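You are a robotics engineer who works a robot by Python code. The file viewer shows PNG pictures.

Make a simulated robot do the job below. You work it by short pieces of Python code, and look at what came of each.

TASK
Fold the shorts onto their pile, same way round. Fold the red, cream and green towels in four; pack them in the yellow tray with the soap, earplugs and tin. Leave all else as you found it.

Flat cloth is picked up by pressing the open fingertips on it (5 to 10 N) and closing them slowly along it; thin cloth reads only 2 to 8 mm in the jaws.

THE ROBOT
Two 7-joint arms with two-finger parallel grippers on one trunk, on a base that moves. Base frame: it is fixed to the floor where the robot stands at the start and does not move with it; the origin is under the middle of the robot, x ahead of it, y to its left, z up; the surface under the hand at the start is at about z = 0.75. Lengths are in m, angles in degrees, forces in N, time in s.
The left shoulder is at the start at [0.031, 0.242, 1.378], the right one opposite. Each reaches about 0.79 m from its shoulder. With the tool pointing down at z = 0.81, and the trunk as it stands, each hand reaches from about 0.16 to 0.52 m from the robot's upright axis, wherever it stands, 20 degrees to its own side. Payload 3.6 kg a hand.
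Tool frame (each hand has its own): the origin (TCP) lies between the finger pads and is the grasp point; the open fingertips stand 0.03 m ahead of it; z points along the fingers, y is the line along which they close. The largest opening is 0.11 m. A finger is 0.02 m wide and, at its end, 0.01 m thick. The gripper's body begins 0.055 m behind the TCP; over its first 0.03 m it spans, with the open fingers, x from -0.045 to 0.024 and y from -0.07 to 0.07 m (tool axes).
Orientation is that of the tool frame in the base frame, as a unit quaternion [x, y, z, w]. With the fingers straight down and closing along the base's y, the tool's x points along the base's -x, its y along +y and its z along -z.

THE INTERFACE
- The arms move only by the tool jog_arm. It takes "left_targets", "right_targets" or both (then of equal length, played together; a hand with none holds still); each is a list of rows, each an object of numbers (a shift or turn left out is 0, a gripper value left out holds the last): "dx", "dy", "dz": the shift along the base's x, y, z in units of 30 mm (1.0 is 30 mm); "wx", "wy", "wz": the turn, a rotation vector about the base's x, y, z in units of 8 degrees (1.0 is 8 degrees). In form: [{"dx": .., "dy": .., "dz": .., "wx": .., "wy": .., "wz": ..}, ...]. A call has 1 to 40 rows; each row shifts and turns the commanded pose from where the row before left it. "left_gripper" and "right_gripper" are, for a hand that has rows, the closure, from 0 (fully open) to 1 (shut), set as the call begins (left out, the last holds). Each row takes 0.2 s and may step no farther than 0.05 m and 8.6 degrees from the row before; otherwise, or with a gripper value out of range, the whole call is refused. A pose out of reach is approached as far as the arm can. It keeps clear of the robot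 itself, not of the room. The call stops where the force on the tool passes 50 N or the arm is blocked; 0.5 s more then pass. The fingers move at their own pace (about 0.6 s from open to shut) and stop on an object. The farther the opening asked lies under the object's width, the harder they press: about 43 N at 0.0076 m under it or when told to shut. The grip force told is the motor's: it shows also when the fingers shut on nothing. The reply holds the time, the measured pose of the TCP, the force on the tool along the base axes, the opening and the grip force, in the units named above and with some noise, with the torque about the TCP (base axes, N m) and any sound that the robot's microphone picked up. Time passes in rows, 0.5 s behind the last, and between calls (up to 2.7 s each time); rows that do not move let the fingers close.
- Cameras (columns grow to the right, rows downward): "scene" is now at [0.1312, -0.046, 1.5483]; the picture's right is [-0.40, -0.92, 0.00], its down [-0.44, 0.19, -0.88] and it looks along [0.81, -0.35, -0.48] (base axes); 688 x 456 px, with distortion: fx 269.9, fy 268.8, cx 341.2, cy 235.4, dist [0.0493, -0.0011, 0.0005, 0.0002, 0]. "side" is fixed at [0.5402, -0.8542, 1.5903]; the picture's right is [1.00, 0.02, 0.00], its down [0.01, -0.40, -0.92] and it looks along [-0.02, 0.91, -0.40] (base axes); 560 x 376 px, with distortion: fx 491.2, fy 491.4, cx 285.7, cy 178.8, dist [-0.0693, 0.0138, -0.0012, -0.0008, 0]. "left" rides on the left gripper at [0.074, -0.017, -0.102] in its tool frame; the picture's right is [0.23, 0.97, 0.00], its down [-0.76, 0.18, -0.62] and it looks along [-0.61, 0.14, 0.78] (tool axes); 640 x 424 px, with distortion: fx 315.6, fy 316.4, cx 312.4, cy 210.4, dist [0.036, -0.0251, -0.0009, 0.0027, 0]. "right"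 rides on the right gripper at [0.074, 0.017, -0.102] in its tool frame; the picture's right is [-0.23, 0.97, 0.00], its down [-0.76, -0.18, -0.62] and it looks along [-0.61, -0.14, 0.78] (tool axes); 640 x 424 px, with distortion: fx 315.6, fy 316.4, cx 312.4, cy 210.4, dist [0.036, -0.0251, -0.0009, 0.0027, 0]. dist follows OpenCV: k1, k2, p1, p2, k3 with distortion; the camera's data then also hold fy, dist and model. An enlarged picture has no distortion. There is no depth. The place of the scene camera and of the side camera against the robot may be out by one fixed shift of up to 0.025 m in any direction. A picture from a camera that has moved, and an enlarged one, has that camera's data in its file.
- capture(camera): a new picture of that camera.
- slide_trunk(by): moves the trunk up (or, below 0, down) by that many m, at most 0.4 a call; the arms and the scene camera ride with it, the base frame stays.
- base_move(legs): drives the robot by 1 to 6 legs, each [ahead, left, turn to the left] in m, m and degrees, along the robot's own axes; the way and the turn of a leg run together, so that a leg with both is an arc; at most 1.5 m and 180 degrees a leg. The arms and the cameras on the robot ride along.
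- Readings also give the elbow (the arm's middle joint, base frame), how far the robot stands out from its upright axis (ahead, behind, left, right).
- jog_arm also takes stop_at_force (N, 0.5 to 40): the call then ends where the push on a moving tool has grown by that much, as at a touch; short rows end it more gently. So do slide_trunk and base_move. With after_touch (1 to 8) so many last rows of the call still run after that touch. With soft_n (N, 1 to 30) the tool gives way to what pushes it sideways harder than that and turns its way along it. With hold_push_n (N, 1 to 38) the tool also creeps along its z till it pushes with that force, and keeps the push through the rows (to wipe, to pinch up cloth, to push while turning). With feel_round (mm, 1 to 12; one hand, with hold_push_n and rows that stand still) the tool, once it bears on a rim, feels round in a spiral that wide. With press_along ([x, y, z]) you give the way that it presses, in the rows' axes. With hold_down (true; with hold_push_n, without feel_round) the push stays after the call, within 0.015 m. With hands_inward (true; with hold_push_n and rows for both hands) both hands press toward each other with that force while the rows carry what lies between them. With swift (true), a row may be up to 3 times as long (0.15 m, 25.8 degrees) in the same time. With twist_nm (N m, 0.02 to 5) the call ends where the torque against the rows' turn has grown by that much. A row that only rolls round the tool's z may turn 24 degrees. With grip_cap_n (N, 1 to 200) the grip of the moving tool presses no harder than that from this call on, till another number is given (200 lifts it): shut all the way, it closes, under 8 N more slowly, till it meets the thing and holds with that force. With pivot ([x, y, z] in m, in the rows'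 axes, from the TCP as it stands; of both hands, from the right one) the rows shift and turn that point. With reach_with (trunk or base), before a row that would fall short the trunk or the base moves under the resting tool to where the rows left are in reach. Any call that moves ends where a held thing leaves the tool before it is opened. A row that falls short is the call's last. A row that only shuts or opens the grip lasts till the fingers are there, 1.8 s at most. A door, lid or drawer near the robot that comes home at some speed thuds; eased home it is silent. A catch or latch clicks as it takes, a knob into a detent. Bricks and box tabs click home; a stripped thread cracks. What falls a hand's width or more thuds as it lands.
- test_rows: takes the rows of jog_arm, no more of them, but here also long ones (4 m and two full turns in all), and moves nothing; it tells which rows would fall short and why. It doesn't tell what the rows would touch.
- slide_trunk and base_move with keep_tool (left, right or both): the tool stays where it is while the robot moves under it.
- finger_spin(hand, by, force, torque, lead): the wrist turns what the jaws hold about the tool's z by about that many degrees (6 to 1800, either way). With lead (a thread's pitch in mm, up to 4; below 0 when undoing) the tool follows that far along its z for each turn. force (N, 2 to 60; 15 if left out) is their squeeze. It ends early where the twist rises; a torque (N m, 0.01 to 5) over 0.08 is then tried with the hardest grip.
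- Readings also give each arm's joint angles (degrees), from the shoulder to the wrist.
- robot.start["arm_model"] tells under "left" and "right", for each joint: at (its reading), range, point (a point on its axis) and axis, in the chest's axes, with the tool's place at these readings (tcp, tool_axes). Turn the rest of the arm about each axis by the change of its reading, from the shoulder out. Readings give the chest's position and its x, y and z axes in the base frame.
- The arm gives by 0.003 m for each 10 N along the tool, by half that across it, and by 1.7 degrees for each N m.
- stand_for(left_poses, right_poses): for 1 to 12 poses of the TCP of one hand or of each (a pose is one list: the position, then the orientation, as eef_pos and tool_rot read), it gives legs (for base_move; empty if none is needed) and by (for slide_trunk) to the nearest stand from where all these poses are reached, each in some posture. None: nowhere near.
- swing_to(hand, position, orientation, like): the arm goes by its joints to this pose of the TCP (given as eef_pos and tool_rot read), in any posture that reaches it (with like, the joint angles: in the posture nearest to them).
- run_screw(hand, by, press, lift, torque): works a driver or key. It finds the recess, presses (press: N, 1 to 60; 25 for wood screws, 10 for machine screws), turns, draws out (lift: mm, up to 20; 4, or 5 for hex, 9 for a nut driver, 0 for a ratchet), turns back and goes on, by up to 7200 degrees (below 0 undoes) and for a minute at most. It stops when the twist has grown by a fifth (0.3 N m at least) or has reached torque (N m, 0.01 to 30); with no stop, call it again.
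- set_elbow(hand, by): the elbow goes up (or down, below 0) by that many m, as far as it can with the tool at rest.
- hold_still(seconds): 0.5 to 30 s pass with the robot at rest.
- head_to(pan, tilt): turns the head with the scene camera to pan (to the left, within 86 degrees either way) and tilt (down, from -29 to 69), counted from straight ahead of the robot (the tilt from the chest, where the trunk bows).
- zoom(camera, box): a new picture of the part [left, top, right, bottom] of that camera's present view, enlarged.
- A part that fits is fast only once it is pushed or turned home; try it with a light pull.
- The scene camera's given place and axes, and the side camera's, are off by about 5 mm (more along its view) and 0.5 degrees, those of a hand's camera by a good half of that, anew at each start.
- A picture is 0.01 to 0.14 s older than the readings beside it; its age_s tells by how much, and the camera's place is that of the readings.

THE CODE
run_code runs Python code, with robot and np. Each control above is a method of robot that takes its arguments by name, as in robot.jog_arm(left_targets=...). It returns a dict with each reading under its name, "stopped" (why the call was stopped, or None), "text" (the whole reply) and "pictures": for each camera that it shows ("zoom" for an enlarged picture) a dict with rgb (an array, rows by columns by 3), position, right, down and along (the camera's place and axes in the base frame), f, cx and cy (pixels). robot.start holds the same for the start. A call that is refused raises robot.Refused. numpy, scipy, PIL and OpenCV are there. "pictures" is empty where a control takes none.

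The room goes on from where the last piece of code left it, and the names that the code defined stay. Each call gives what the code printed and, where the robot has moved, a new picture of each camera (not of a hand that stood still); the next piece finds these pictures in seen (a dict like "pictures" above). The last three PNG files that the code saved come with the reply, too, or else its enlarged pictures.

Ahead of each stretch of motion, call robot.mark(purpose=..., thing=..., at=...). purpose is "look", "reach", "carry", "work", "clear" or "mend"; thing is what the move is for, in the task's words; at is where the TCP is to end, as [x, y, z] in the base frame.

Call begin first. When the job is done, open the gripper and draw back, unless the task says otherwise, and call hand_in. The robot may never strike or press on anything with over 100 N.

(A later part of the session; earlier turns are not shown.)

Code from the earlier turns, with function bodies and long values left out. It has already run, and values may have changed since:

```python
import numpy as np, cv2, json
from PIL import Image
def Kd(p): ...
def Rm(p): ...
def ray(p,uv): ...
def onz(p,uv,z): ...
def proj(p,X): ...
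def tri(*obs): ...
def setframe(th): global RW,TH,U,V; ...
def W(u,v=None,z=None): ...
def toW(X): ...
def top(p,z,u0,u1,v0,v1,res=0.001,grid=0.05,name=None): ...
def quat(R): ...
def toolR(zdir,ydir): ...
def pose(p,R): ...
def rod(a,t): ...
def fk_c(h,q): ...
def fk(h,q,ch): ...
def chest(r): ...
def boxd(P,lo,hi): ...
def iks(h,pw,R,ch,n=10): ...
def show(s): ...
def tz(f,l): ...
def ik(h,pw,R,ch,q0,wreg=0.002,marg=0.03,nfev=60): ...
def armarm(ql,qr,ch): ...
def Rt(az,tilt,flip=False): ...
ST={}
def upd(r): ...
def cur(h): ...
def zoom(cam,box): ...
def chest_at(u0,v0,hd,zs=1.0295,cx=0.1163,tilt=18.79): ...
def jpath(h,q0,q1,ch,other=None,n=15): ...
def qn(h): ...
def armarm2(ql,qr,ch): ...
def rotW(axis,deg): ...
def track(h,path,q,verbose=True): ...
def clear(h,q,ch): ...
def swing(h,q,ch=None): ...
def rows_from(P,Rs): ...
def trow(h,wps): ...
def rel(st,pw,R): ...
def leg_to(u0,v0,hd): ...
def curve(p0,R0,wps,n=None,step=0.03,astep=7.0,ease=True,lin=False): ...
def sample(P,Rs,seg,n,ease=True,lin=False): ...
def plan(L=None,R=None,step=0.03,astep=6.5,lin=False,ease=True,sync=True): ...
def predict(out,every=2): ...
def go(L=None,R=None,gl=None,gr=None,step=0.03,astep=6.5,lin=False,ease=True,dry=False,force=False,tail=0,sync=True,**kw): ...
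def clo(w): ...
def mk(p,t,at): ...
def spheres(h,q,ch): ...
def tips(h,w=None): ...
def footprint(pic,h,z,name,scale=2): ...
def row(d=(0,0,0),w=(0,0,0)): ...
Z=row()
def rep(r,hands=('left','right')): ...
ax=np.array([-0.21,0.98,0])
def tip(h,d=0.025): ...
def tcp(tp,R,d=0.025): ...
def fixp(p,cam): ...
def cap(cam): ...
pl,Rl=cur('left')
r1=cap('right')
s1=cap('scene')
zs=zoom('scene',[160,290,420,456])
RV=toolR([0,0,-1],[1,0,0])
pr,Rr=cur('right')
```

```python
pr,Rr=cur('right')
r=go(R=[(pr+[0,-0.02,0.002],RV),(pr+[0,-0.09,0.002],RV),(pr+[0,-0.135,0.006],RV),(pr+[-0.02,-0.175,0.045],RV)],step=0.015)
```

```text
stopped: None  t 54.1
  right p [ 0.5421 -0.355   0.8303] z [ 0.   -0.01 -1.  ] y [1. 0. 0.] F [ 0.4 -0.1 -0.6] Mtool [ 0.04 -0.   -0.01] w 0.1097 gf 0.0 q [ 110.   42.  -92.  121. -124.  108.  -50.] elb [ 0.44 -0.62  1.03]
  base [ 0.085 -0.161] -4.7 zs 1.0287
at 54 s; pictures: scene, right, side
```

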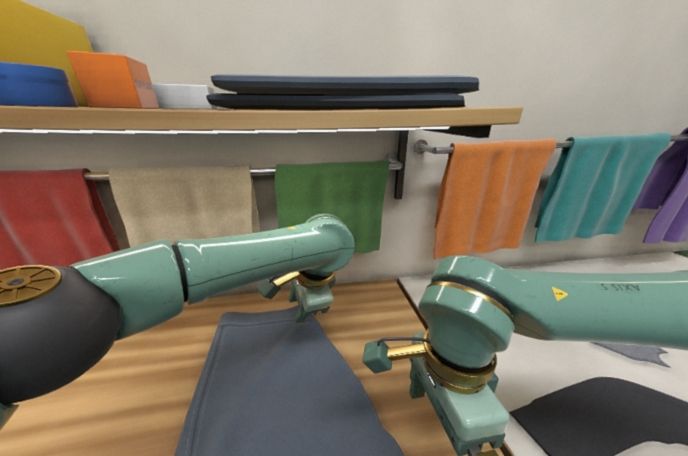

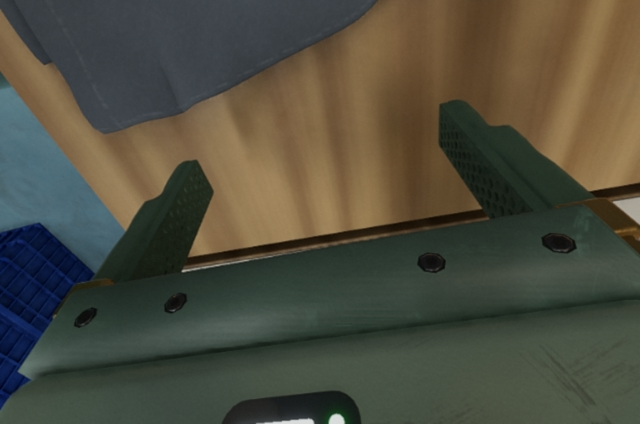

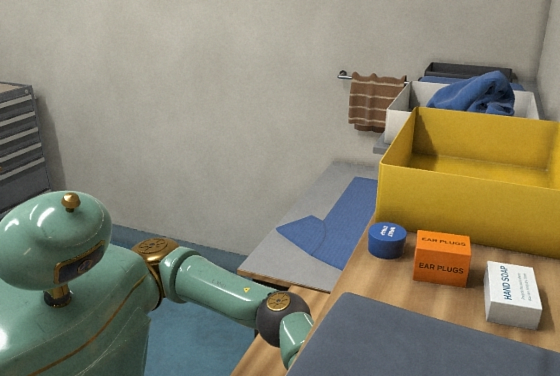

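```python
r2=fixp(seen['right'],'right')
print('top corner',toW(onz(r2,(101,133),0.752)),'lower corner',toW(onz(r2,(42,64),0.751)))
for z in(0.0,0.15,0.3): print('crate',z,[toW(onz(r2,uv,z))[:2].round(2) for uv in[(40,224),(0,232),(92,272)]])
mk("look","shorts",cur('right')[0])
rep(robot.head_to(pan=0,tilt=42),hands=())
s2=cap('scene');l2=cap('left')
top(s2,0.755,0.35,0.98,-0.45,0.1,res=0.0008,name='c.png');
top(r2,0.752,0.35,0.7,-0.45,-0.15,res=0.0006,name='a.png');
top(l2,0.755,0.65,0.95,-0.35,-0.05,res=0.0006,name='b.png');
```

```text
top corner [ 0.4117 -0.3386  0.752 ] lower corner [ 0.4047 -0.2963  0.751 ]
crate 0.0 [array([-0.67, -0.84]), array([-0.86, -0.84]), array([-0.65, -1.14])]
crate 0.15 [array([-0.47, -0.75]), array([-0.63, -0.75]), array([-0.46, -1.  ])]
crate 0.3 [array([-0.27, -0.66]), array([-0.4 , -0.66]), array([-0.26, -0.86])]
stopped: None  t 55.3
  base [ 0.085 -0.161] -4.7 zs 1.0287
at 55 s; pictures: scene, side, c.png, a.png, b.png
```

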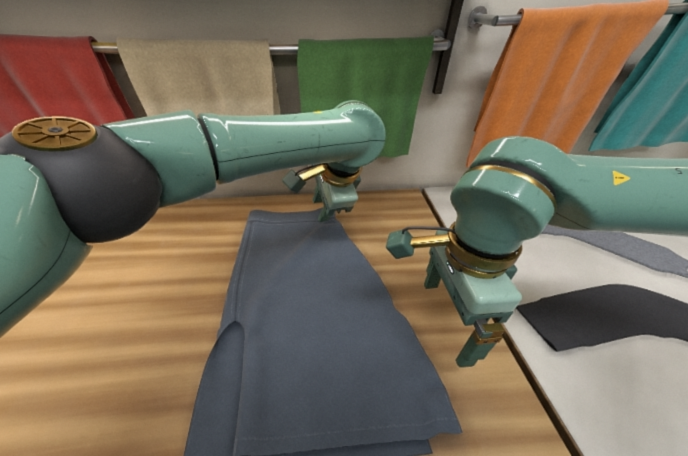

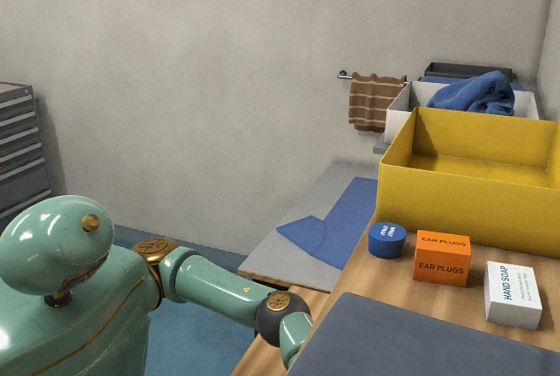

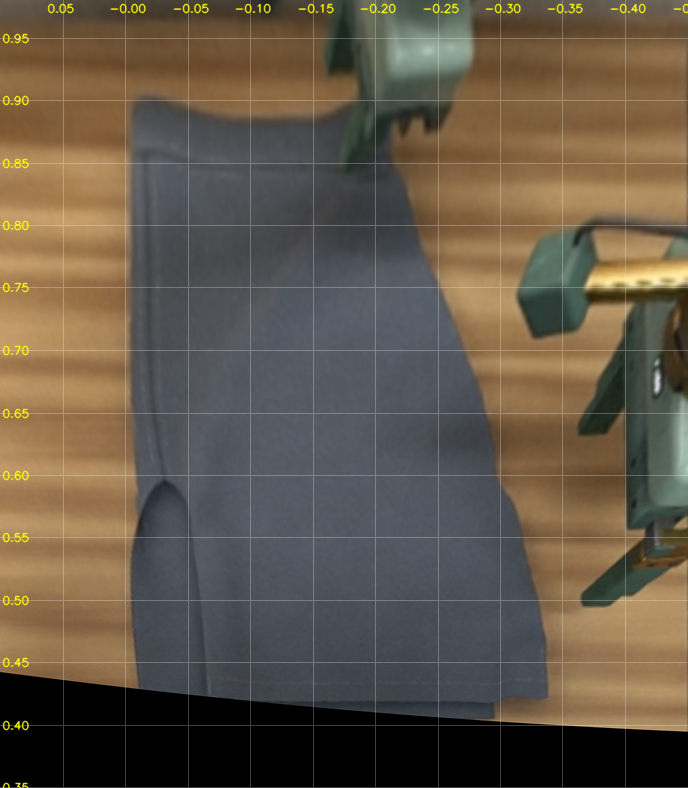

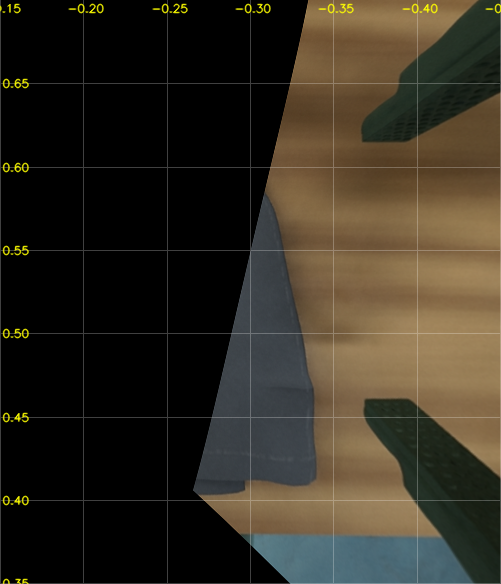

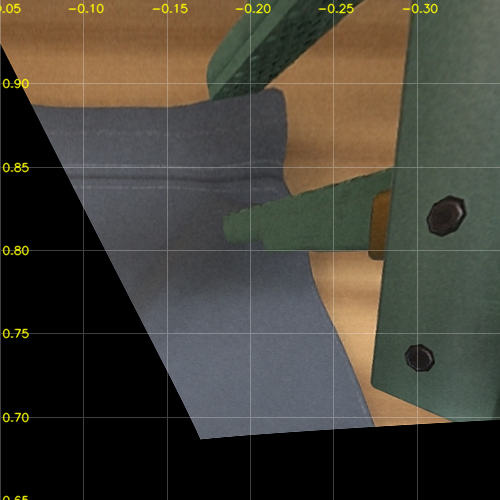

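```python
RLp=Rt(-72,28);RRp=Rt(101,0,True)
RLap=Rt(-72,50);RRap=Rt(101,50,True)
Lw=[((0.798,-0.213,0.80),RLp),((0.798,-0.213,0.783),RLp),(tcp((0.785,-0.13,0.86),Rt(-72,40)),Rt(-72,40)),(tcp((0.78,0.035,0.905),RLap),RLap)]
Rw=[((0.485,-0.319,0.80),RRp),((0.485,-0.319,0.783),RRp),(tcp((0.50,-0.2,0.93),Rt(101,28,True)),Rt(101,28,True)),(tcp((0.50,0.025,1.005),RRap),RRap)]
go(L=Lw,R=Rw,dry=True)
rows,out=plan(Lw,Rw)
ch=chest(ST)
for h in out:
    q=qn(h)
    for P,R in list(zip(*out[h]))[::3]+[(out[h][0][-1],out[h][1][-1])]:
        s=ik(h,P,R,ch,q,marg=-1);q=s['q']
    show(s)
```

```text
24 rows; every row is in reach
({'l_shelf': 0.038}, {'left': array([ 93.,  54., -61.,  78., 138., -82., -26.]), 'right': array([116.,   0., -75.,  95., -90.,  64., -28.])})
  q [ 93.  54. -60.  78. 137. -82. -26.] pe 0.000 re 0.0 elb [0.46 0.29 0.98] {'shelf': 0.04}
  q [112.  -1. -71.  95. -97.  70. -28.] pe 0.000 re 0.0 elb [ 0.51 -0.41  1.05] {'shelf': 0.057}
at 55 s; pictures: scene, side
```

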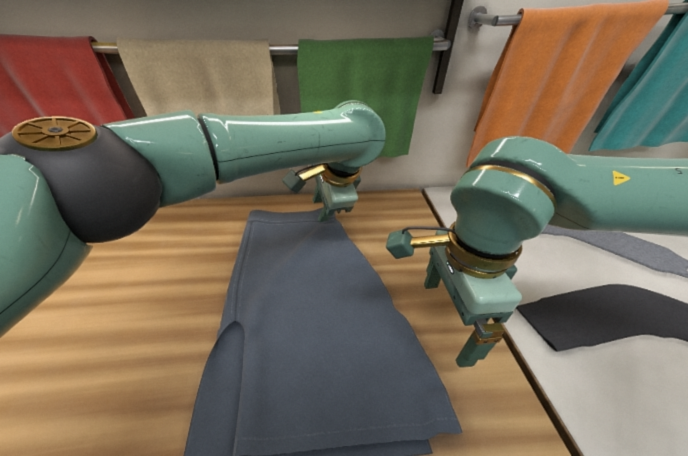

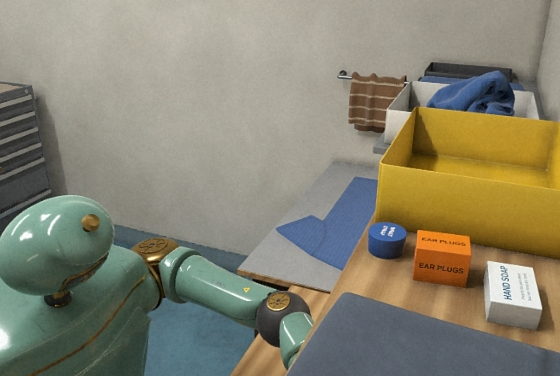

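```python
mk("mend","shorts",(0.485,-0.319,0.782))
r=go(L=[((0.798,-0.213,0.80),RLp)],R=[((0.485,-0.319,0.80),RRp)],gl=clo(0.045),gr=clo(0.045))
l3=cap('left');r3=cap('right')
footprint(l3,'left',0.751,'a.png',1.5);footprint(r3,'right',0.751,'b.png',1.5)
```

```text
stopped: None  t 57.5
  left p [ 0.798  -0.2133  0.8008] z [ 0.15 -0.45 -0.88] y [0.95 0.31 0.  ] F [-0.2 -0.6 -0.8] Mtool [-0.05  0.   -0.01] w 0.0446 gf 0.0 q [ 99.  10. -81.  53. 112. -76.  -6.] elb [0.55 0.06 0.98]
  right p [ 0.4857 -0.3189  0.7994] z [ 0.  0. -1.] y [0.98 0.19 0.  ] F [ 0.3 -0.1 -0.1] Mtool [ 0.05  0.02 -0.01] w 0.0453 gf 0.0 q [ 106.   38.  -94.  132. -129.  105.  -45.] elb [ 0.45 -0.61  1.01]
  base [ 0.085 -0.161] -4.7 zs 1.0288
at 57 s; pictures: scene, right, left, side, a.png, b.png
```

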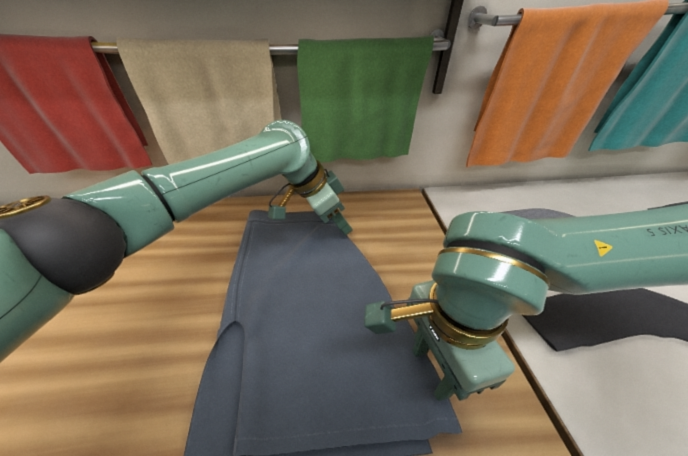

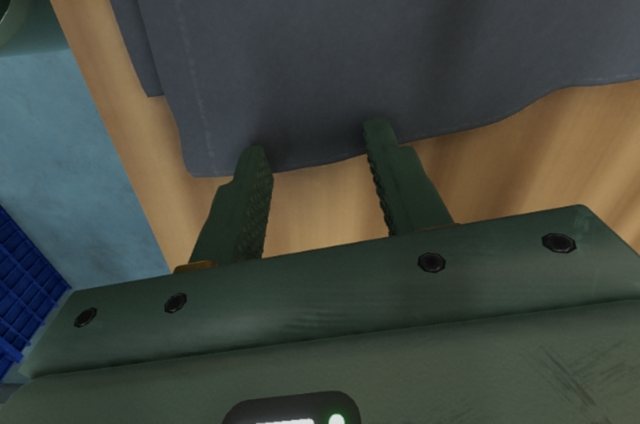

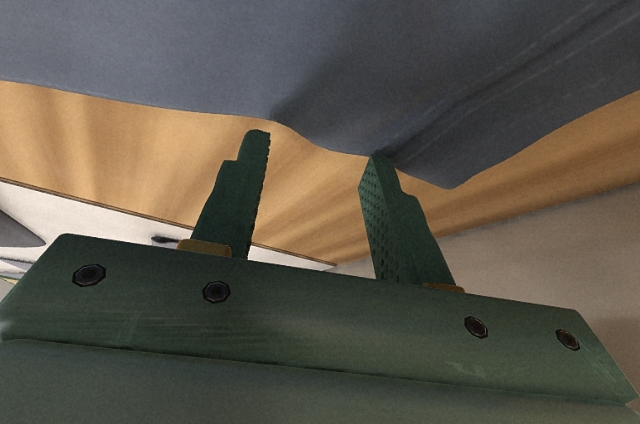

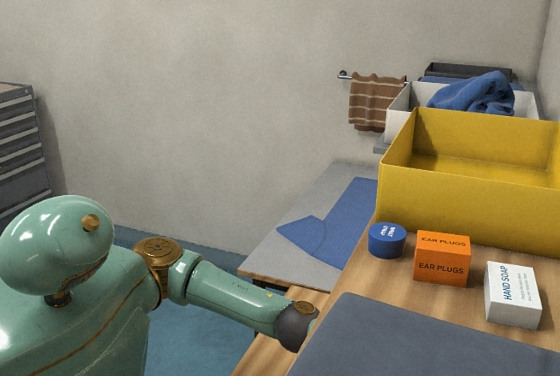

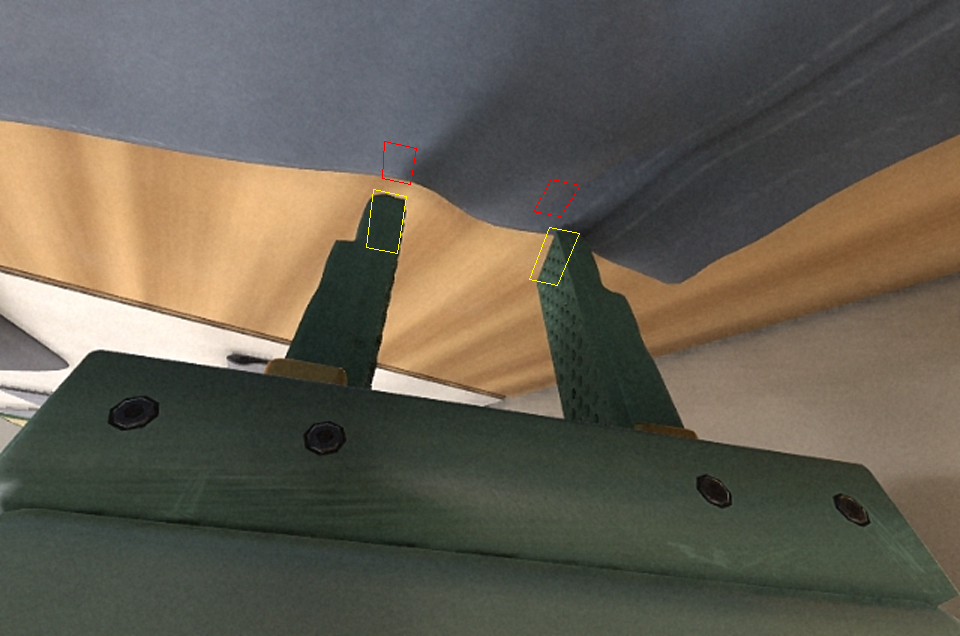

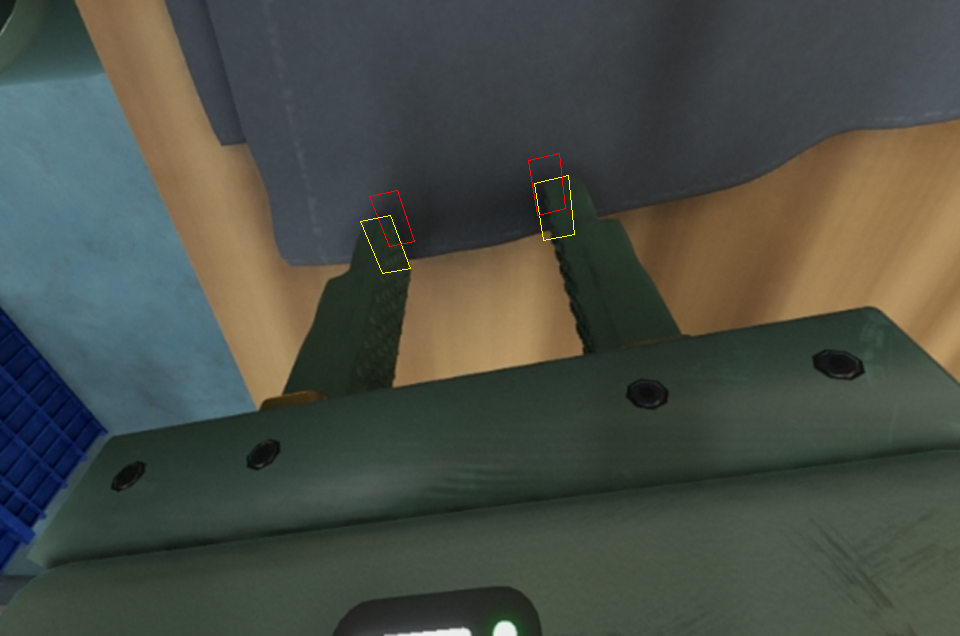

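```python
r=rep(robot.jog_arm(left_targets=[row((0,0,-0.007),-0.4*ax)]*2+[Z]*4,right_targets=[row((0,-0.0015,-0.007))]*2+[Z]*4,hold_push_n=7,press_along=[0,0,-1]))
dl=np.array([-0.95,-0.31,0])*0.0035;dr=np.array([0.98,0.19,0])*0.0035
r=rep(robot.jog_arm(left_targets=[row(dl)]*4+[Z]*3,right_targets=[row(dr)]*4+[Z]*3,hold_push_n=7,press_along=[0,0,-1],left_gripper=1,right_gripper=1,grip_cap_n=35))
PL0,PR0=tip('left'),tip('right');print(PL0,PR0)
```

```text
stopped: None  t 58.8
    left_mean force : [0.61, -0.87, 8.79]
    right_mean force : [0.27, -1.02, 5.45]
  left p [ 0.7981 -0.2134  0.7828] z [ 0.16 -0.45 -0.88] y [0.95 0.31 0.01] F [-0.2 -0.3  8. ] Mtool [ 0.02  0.02 -0.01] w 0.0446 gf 0.1 q [ 97.  10. -81.  52. 110. -74.  -8.] elb [0.55 0.06 0.96]
  right p [ 0.4852 -0.322   0.7801] z [ 0.  0. -1.] y [0.98 0.19 0.  ] F [ 0.4 -1.1  7.5] Mtool [ 0.11  0.07 -0.03] w 0.0453 gf 0.4 q [ 104.   38.  -96.  131. -131.  103.  -45.] elb [ 0.45 -0.61  1.  ]
  base [ 0.085 -0.161] -4.7 zs 1.0289
stopped: None  t 60.8
    left_mean force : [1.32, -0.97, 6.78]
    right_mean force : [-1.61, -0.64, 6.58]
  left p [ 0.7842 -0.2175  0.7829] z [ 0.16 -0.45 -0.88] y [0.95 0.31 0.02] F [ 1.7 -0.1  6.7] Mtool [-0.07 -0.07  0.03] w 0.0034 gf 43.3 q [ 97.  12. -82.  59. 108. -73.  -3.] elb [0.55 0.07 0.96]
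  right p [ 0.4985 -0.3185  0.7802] z [ 0.  0. -1.] y [0.98 0.19 0.  ] F [-1.4 -0.8  6.6] Mtool [ 0.13  0.06 -0.04] w 0.0081 gf 31.0 q [ 104.   37.  -96.  128. -130.  102.  -46.] elb [ 0.45 -0.6   1.  ]
  base [ 0.085 -0.161] -4.7 zs 1.0288
[ 0.7883 -0.2287  0.7609] [ 0.4986 -0.3184  0.7552]
at 61 s; pictures: scene, right, left, side
```

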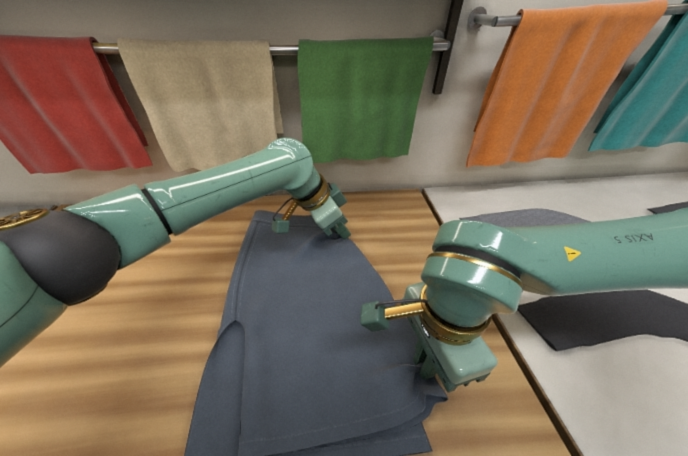

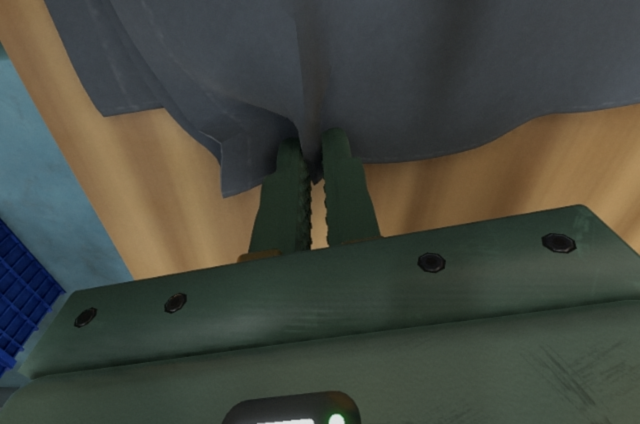

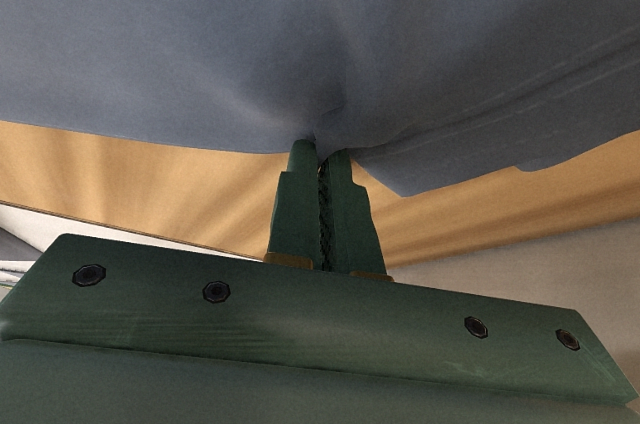

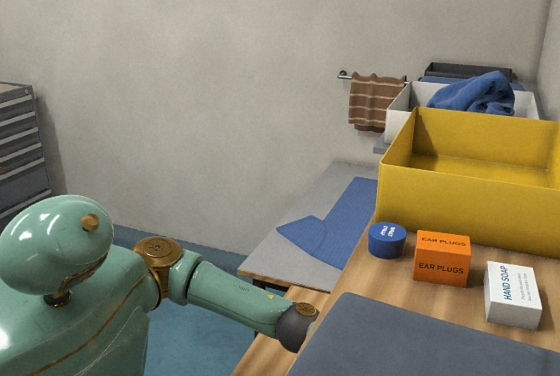

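```python
mk("mend","shorts",(0.77,0.06,0.93))
Lw=[(tcp((0.787,-0.185,0.835),Rt(-72,33)),Rt(-72,33)),(tcp((0.785,-0.09,0.895),Rt(-75,44)),Rt(-75,44)),(tcp((0.782,0.05,0.915),Rt(-78,53)),Rt(-78,53))]
Rw=[(tcp((0.498,-0.265,0.87),Rt(101,14,True)),Rt(101,14,True)),(tcp((0.497,-0.135,0.975),Rt(98,33,True)),Rt(98,33,True)),(tcp((0.497,0.04,1.005),Rt(95,48,True)),Rt(95,48,True))]
print([np.linalg.norm(a[0]+.025*toW(a[1][:,2])-b[0]-.025*toW(b[1][:,2])).round(3) for a,b in zip(Lw,Rw)])
go(L=Lw,R=Rw,dry=True)
r=go(L=Lw,R=Rw)
```

```text
[np.float64(0.302), np.float64(0.302), np.float64(0.299)]
17 rows; every row is in reach
({'l_shelf': 0.032}, {'left': array([ 88.,  49., -48.,  69., 142., -97., -29.]), 'right': array([119.,  -2., -77.,  95., -96.,  63., -17.])})
stopped: None  t 64.8
  left p [0.7779 0.0697 0.9267] z [ 0.16 -0.77 -0.61] y [ 0.98  0.21 -0.  ] F [-0.6 -1.1 -2. ] Mtool [-0.04 -0.11 -0.02] w 0.0031 gf 43.2 q [ 94.  52. -60.  70. 147. -91. -33.] elb [0.47 0.28 0.98]
  right p [0.4995 0.0213 1.0191] z [-0.06  0.74 -0.67] y [1.   0.09 0.  ] F [ 0.4 -0.  -0.2] Mtool [-0.01 -0.08 -0.04] w 0.0065 gf 33.4 q [ 107.   -7.  -65.   96. -114.   80.  -21.] elb [ 0.51 -0.38  1.02]
  base [ 0.085 -0.161] -4.7 zs 1.0284
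at 65 s; pictures: scene, right, left, side
```

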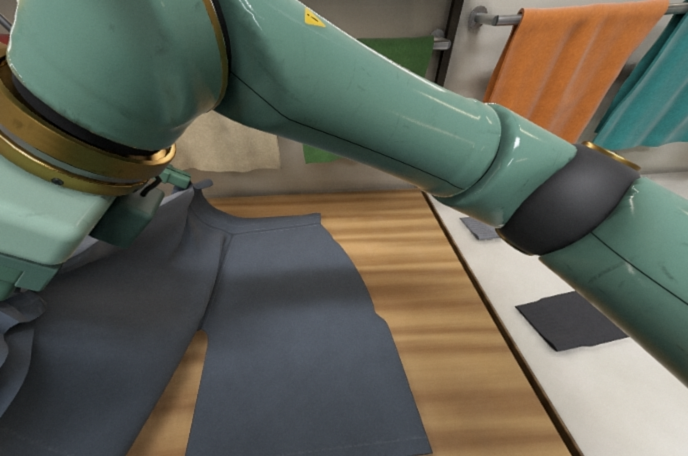

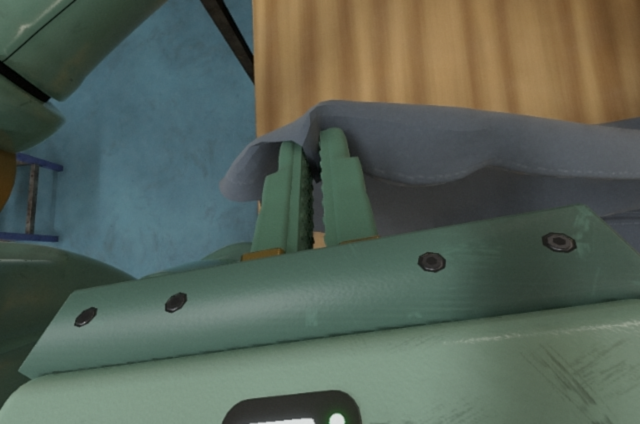

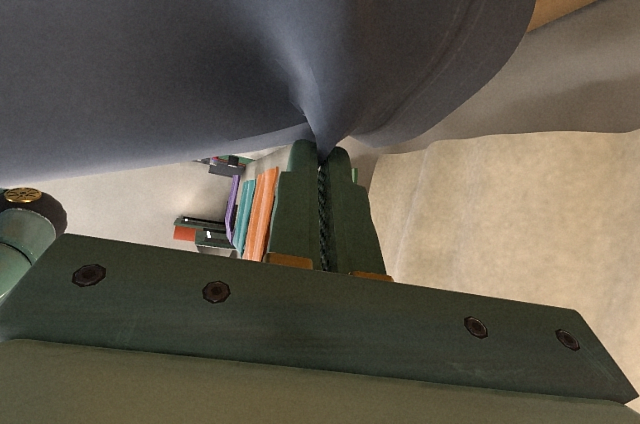

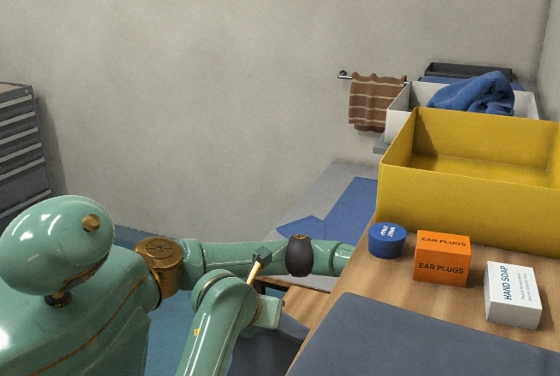

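```python
s3=fixp(seen['scene'],'scene')
A=top(s3,0.755,0.35,0.98,-0.45,0.1,res=0.0008,name='c.png');B=top(s2,0.755,0.35,0.98,-0.45,0.1,res=0.0008)
def edgev(im,u,u1=0.98,v1=0.1,res=0.0008):
    rr=im[int((u1-u)/res)].astype(int);m=(rr[:,2]>rr[:,0]+3);c0=int((v1+0.1)/res);c=c0
    while m[c]: c+=1
    return v1-c*res
for u in(0.43,0.47,0.5,0.55,0.62,0.7,0.75,0.8,0.83,0.87): print(u,round(edgev(A,u),3),round(edgev(B,u),3),round(edgev(A,u)-edgev(B,u),3))
```

```text
0.43 -0.291 -0.337 0.046
0.47 -0.287 -0.334 0.047
0.5 -0.284 -0.329 0.045
0.55 -0.278 -0.316 0.038
0.62 -0.255 -0.293 0.038
0.7 -0.236 -0.269 0.033
0.75 -0.216 -0.248 0.032
0.8 -0.191 -0.121 -0.07
0.83 -0.175 -0.162 -0.013
0.87 -0.1 -0.135 0.035
at 65 s; pictures: c.png
```

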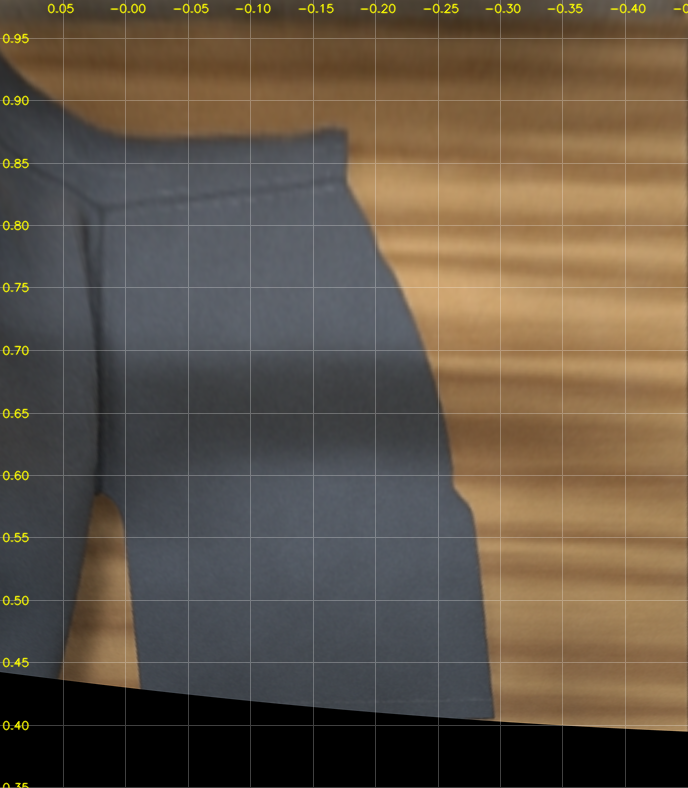

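```python
mk("mend","shorts",(0.488,-0.273,0.795))
Lw=[(tcp((0.78,-0.085,0.875),Rt(-75,42)),Rt(-75,42)),(tcp((0.778,-0.176,0.815),Rt(-72,32)),Rt(-72,32)),(tcp((0.778,-0.188,0.785),Rt(-72,30)),Rt(-72,30))]
Rw=[(tcp((0.492,-0.13,0.93),Rt(98,25,True)),Rt(98,25,True)),(tcp((0.488,-0.258,0.825),Rt(101,2,True)),Rt(101,2,True)),(tcp((0.488,-0.27,0.785),Rt(101,0,True)),Rt(101,0,True))]
r=go(L=Lw,R=Rw,step=0.025)
```

```text
stopped: None  t 69.4
  left p [ 0.7738 -0.1765  0.8062] z [ 0.15 -0.48 -0.86] y [ 0.95  0.31 -0.  ] F [-0.3 -0.6 -0.4] Mtool [-0.05  0.03  0.01] w 0.0031 gf 43.3 q [ 97.  21. -79.  70. 109. -75.  -1.] elb [0.55 0.13 0.96]
  right p [ 0.4876 -0.2704  0.8093] z [-0.    0.01 -1.  ] y [ 0.98  0.19 -0.  ] F [ 0.8  0.2 -0.1] Mtool [0.08 0.05 0.  ] w 0.0034 gf 42.9 q [ 110.   28.  -96.  127. -124.  102.  -38.] elb [ 0.48 -0.56  1.03]
  base [ 0.085 -0.161] -4.7 zs 1.0287
at 70 s; pictures: scene, right, left, side
```

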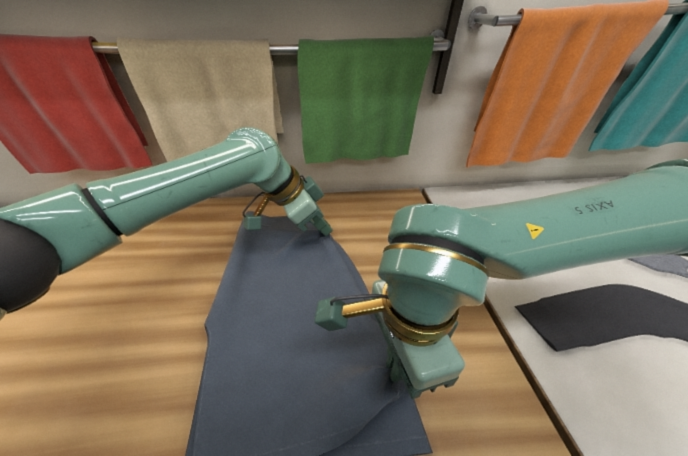

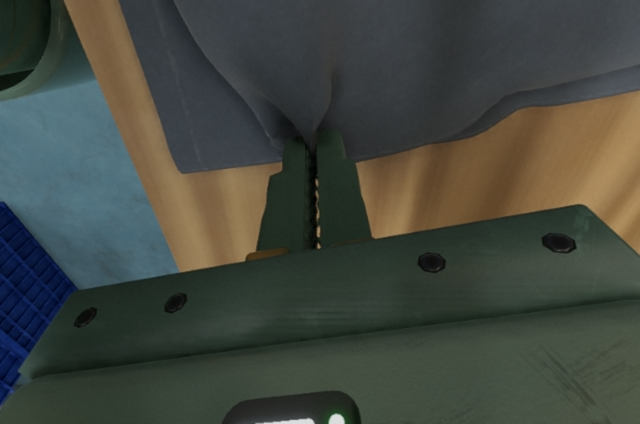

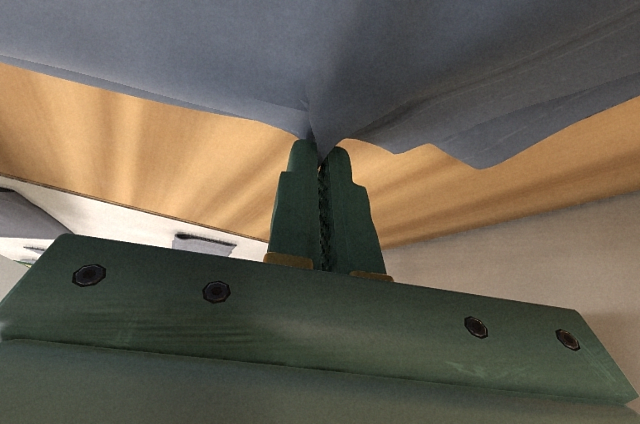

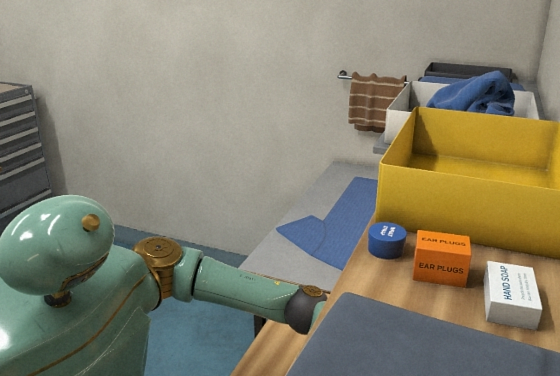

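```python
a=zoom('right',[100,0,380,186]);b=zoom('scene',[290,350,450,456]);c=zoom('left',[300,40,640,265])
```

```text
at 70 s; pictures: 148_zoom.png, 149_zoom.png, 150_zoom.png
```

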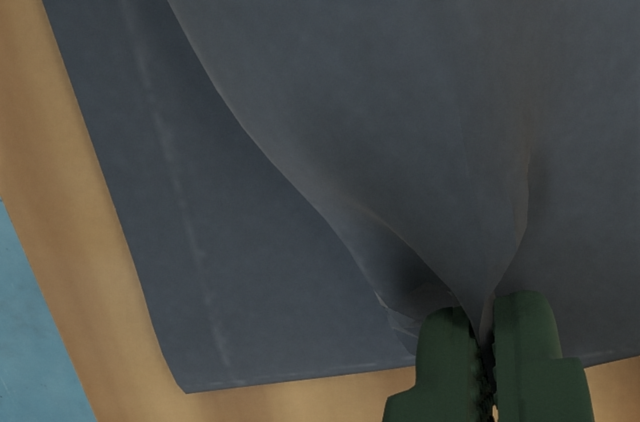

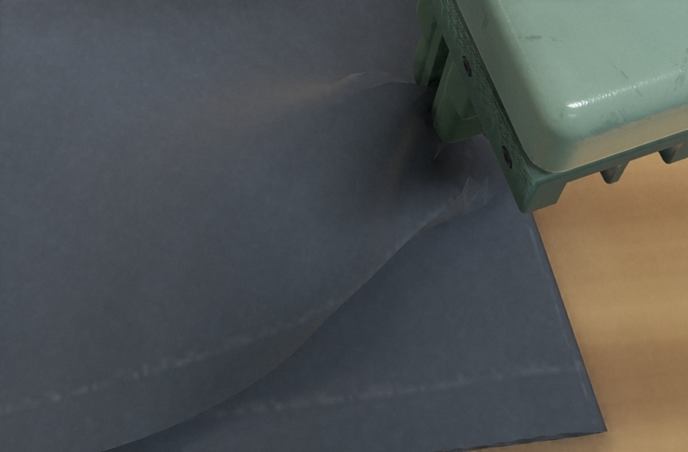

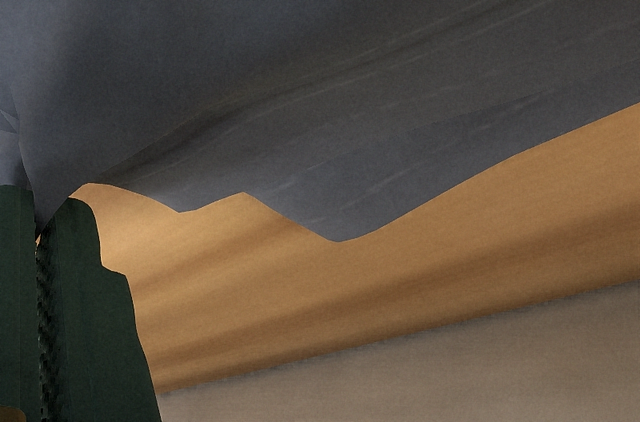

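```python
pl,Rl=cur('left');pr,Rr=cur('right')
Rb1=rotW([0,1,0],20)@Rr;Rb2=rotW([0,1,0],48)@rotW([1,0,0],-8)@Rr
Lw=[(tcp((0.772,-0.185,0.795),Rl),Rl),(tcp((0.757,-0.18,0.803),Rl),Rl)]
Rw=[(tcp((0.482,-0.258,0.825),Rb1),Rb1),(tcp((0.464,-0.252,0.845),Rb2),Rb2)]
go(L=Lw,R=Rw,dry=True)
r=go(L=Lw,R=Rw,step=0.02)
```

```text
10 rows; every row is in reach
({}, {'left': array([ 98.,  25., -79.,  78., 110., -76.,   4.]), 'right': array([ 111.,   13., -100.,   91.,  -92.,  131.,  -78.])})
stopped: None  t 72.2
  left p [ 0.7541 -0.1674  0.8245] z [ 0.15 -0.48 -0.86] y [ 0.95  0.31 -0.  ] F [-0.5 -1.  -0.4] Mtool [0.02 0.06 0.01] w 0.0031 gf 43.0 q [ 98.  25. -79.  78. 110. -76.   4.] elb [0.54 0.15 0.97]
  right p [ 0.4827 -0.249   0.862 ] z [-0.74 -0.13 -0.66] y [ 0.64  0.18 -0.75] F [ 2.9  0.  -0.3] Mtool [-0.02  0.22  0.07] w 0.0034 gf 43.4 q [ 112.   13. -101.   91.  -91.  130.  -78.] elb [ 0.51 -0.49  1.04]
  base [ 0.085 -0.161] -4.7 zs 1.0287
at 72 s; pictures: scene, right, left, side
```

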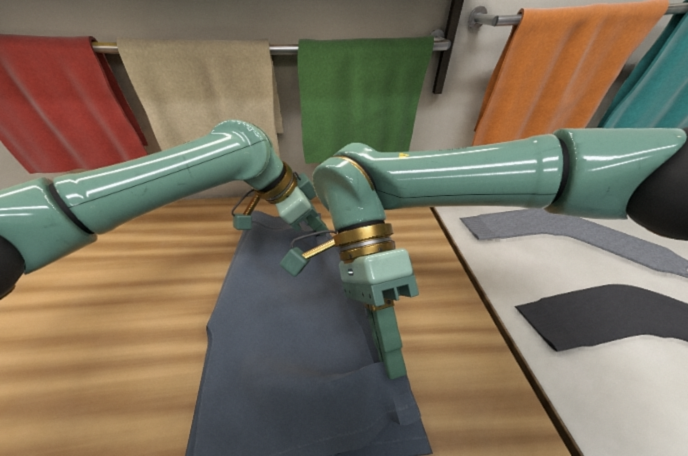

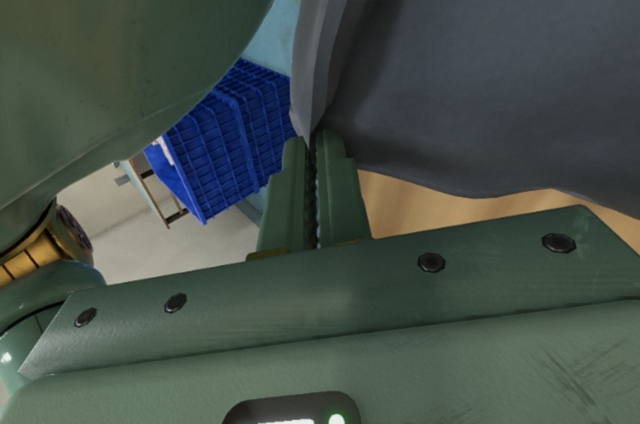

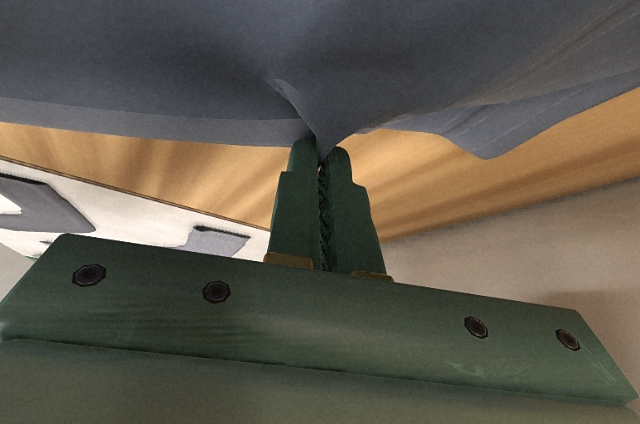

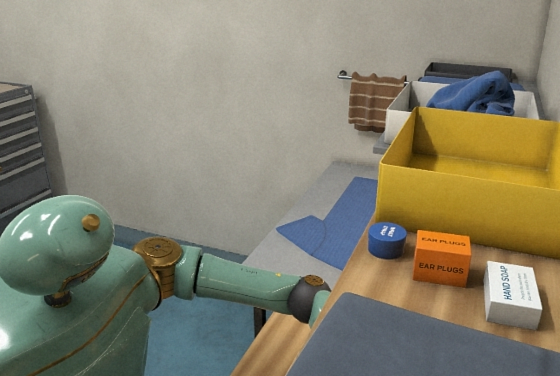

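```python
b=zoom('scene',[290,350,450,456]);c=zoom('scene',[215,190,375,296])
```

```text
at 72 s; pictures: 155_zoom.png, 156_zoom.png
```

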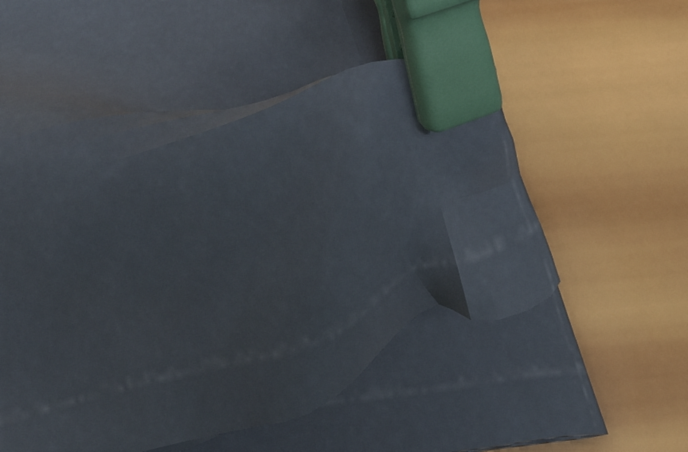

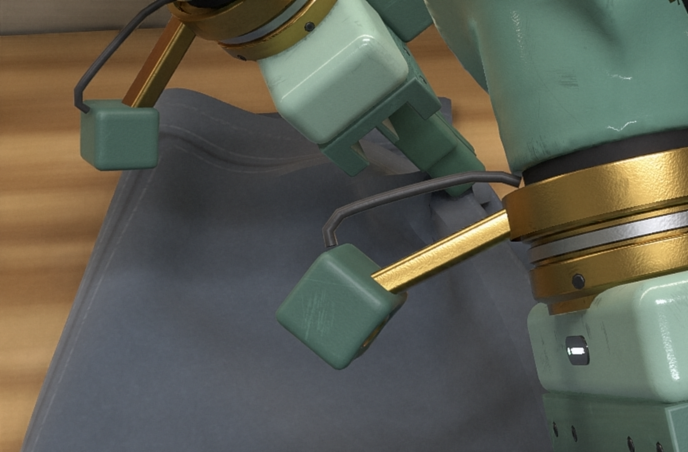

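```python
pl,Rl=cur('left');pr,Rr=cur('right')
Lf=rotW([0,1,0],-16)@Rl;Rq=rotW([0,1,0],-14)@Rr
Lw=[(tcp((0.753,-0.181,0.805),Lf),Lf),(tcp((0.773,-0.185,0.802),Lf),Lf),(tcp((0.778,-0.19,0.774),Lf),Lf)]
Rw=[(tcp((0.463,-0.267,0.797),Rr),Rr),(tcp((0.484,-0.272,0.776),Rq),Rq),(tcp((0.487,-0.273,0.771),Rq),Rq)]
r=go(L=Lw,R=Rw,step=0.016)
b=zoom('scene',[290,350,450,456]);c=zoom('left',[200,20,640,311])
```

```text
stopped: None  t 74.7
  left p [ 0.7685 -0.1784  0.7943] z [ 0.38 -0.48 -0.79] y [0.92 0.31 0.26] F [-0.3 -0.6 -0.1] Mtool [ 0.01 -0.01 -0.02] w 0.0031 gf 43.2 q [ 94.  27. -82.  85.  85. -62.   5.] elb [0.54 0.15 0.95]
  right p [ 0.5005 -0.2698  0.7916] z [-0.56 -0.13 -0.82] y [ 0.8   0.18 -0.57] F [ 1.5 -0.7  0.2] Mtool [0.17 0.21 0.02] w 0.0034 gf 42.8 q [ 109.   17. -103.   96. -100.  117.  -70.] elb [ 0.5  -0.51  1.01]
  base [ 0.085 -0.161] -4.7 zs 1.0279
at 75 s; pictures: scene, right, left, side, 159_zoom.png, 160_zoom.png
```

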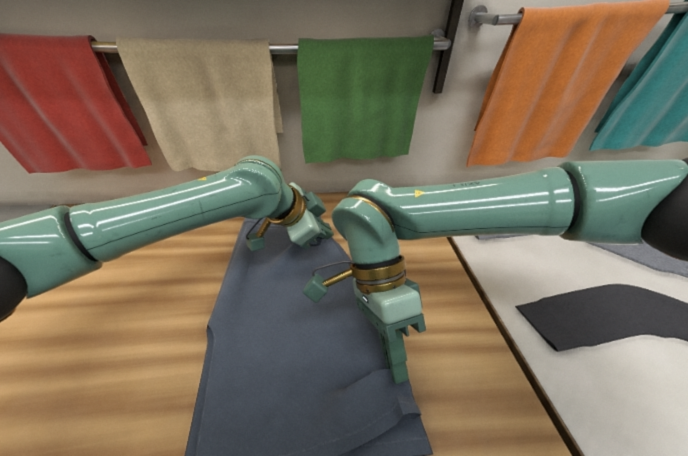

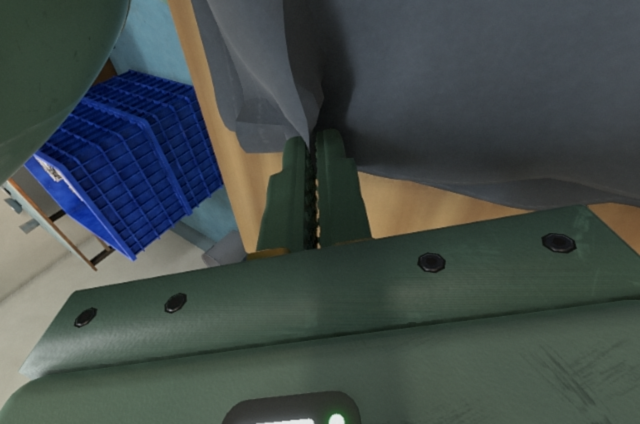

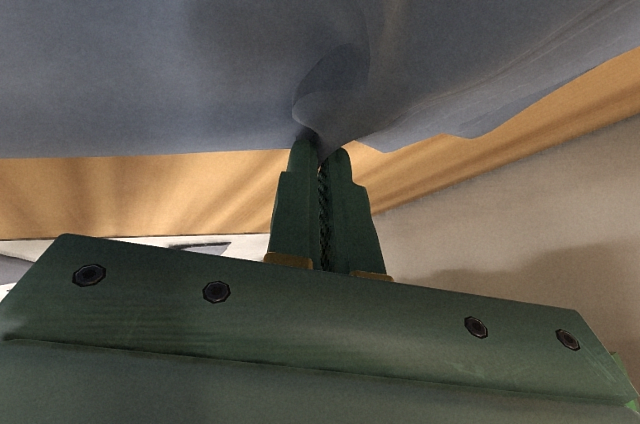

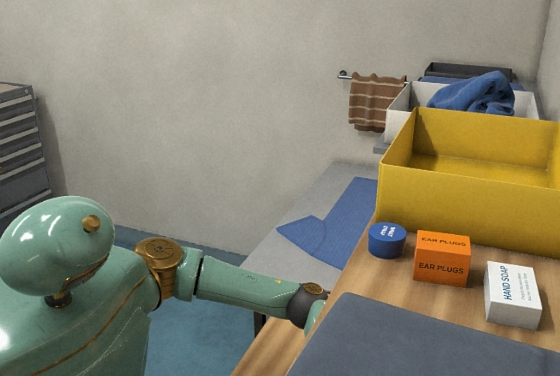

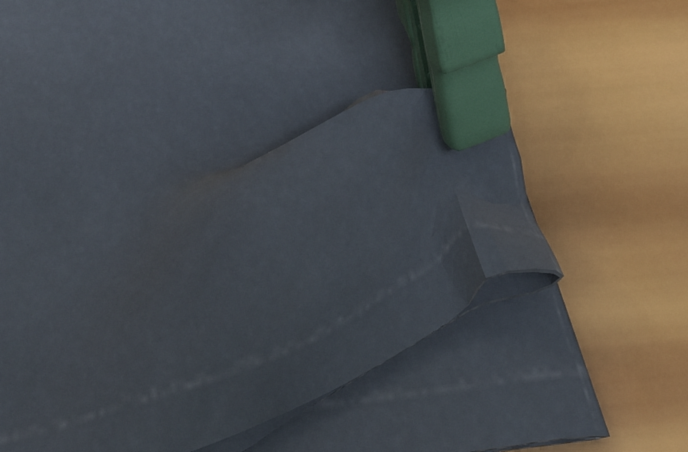

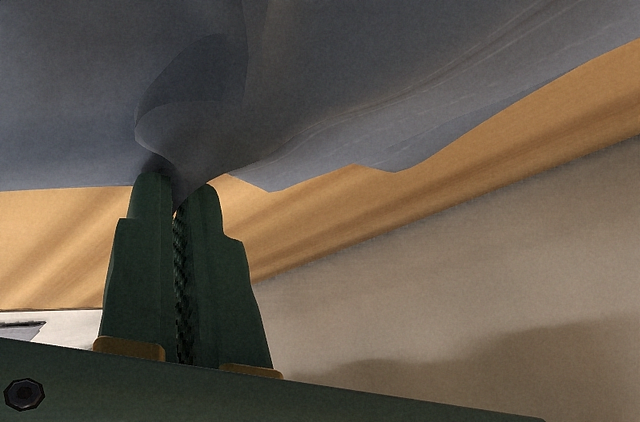

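```python
mk("clear","shorts",(0.6,-0.25,0.86))
r=rep(robot.jog_arm(left_targets=[Z]*2,right_targets=[Z]*2,left_gripper=clo(0.035),right_gripper=clo(0.03)),hands=())
pl,Rl=cur('left');pr,Rr=cur('right')
Lw=[(pl-0.03*toW(Rl[:,2])+[0,0,0.02],Rl),((0.68,-0.06,0.86),Rt(-85,15)),((0.635,0.01,0.85),RV)]
Rw=[(pr-0.03*toW(Rr[:,2])+[0,0,0.02],Rr),((0.56,-0.27,0.86),rotW([0,1,0],15)@RV),((0.615,-0.26,0.85),RV)]
r=go(L=Lw,R=Rw)
s4=cap('scene');top(s4,0.756,0.35,0.98,-0.45,0.1,res=0.0008,name='c.png');
```

```text
stopped: None  t 75.8
    left_mean force : [-0.59, -0.52, -0.28]
    right_mean force : [0.47, -1.0, 1.94]
  base [ 0.085 -0.161] -4.7 zs 1.0279
stopped: None  t 78.8
  left p [0.635  0.0105 0.8509] z [ 0. -0. -1.] y [ 1. -0.  0.] F [ 0.2 -0.   0.5] Mtool [ 0.02 -0.01 -0.  ] w 0.0353 gf 0.1 q [ 114.   49.  -93.  109.  128. -109.   10.] elb [0.49 0.26 1.04]
  right p [ 0.6165 -0.2596  0.8499] z [ 0.  0. -1.] y [ 1. -0.  0.] F [-0.2 -0.6  0.1] Mtool [-0.01  0.08 -0.01] w 0.0304 gf 0.1 q [ 116.   20.  -96.   97. -117.  104.  -52.] elb [ 0.5  -0.52  1.06]
  base [ 0.085 -0.161] -4.7 zs 1.0288
at 79 s; pictures: scene, right, left, side, c.png
```

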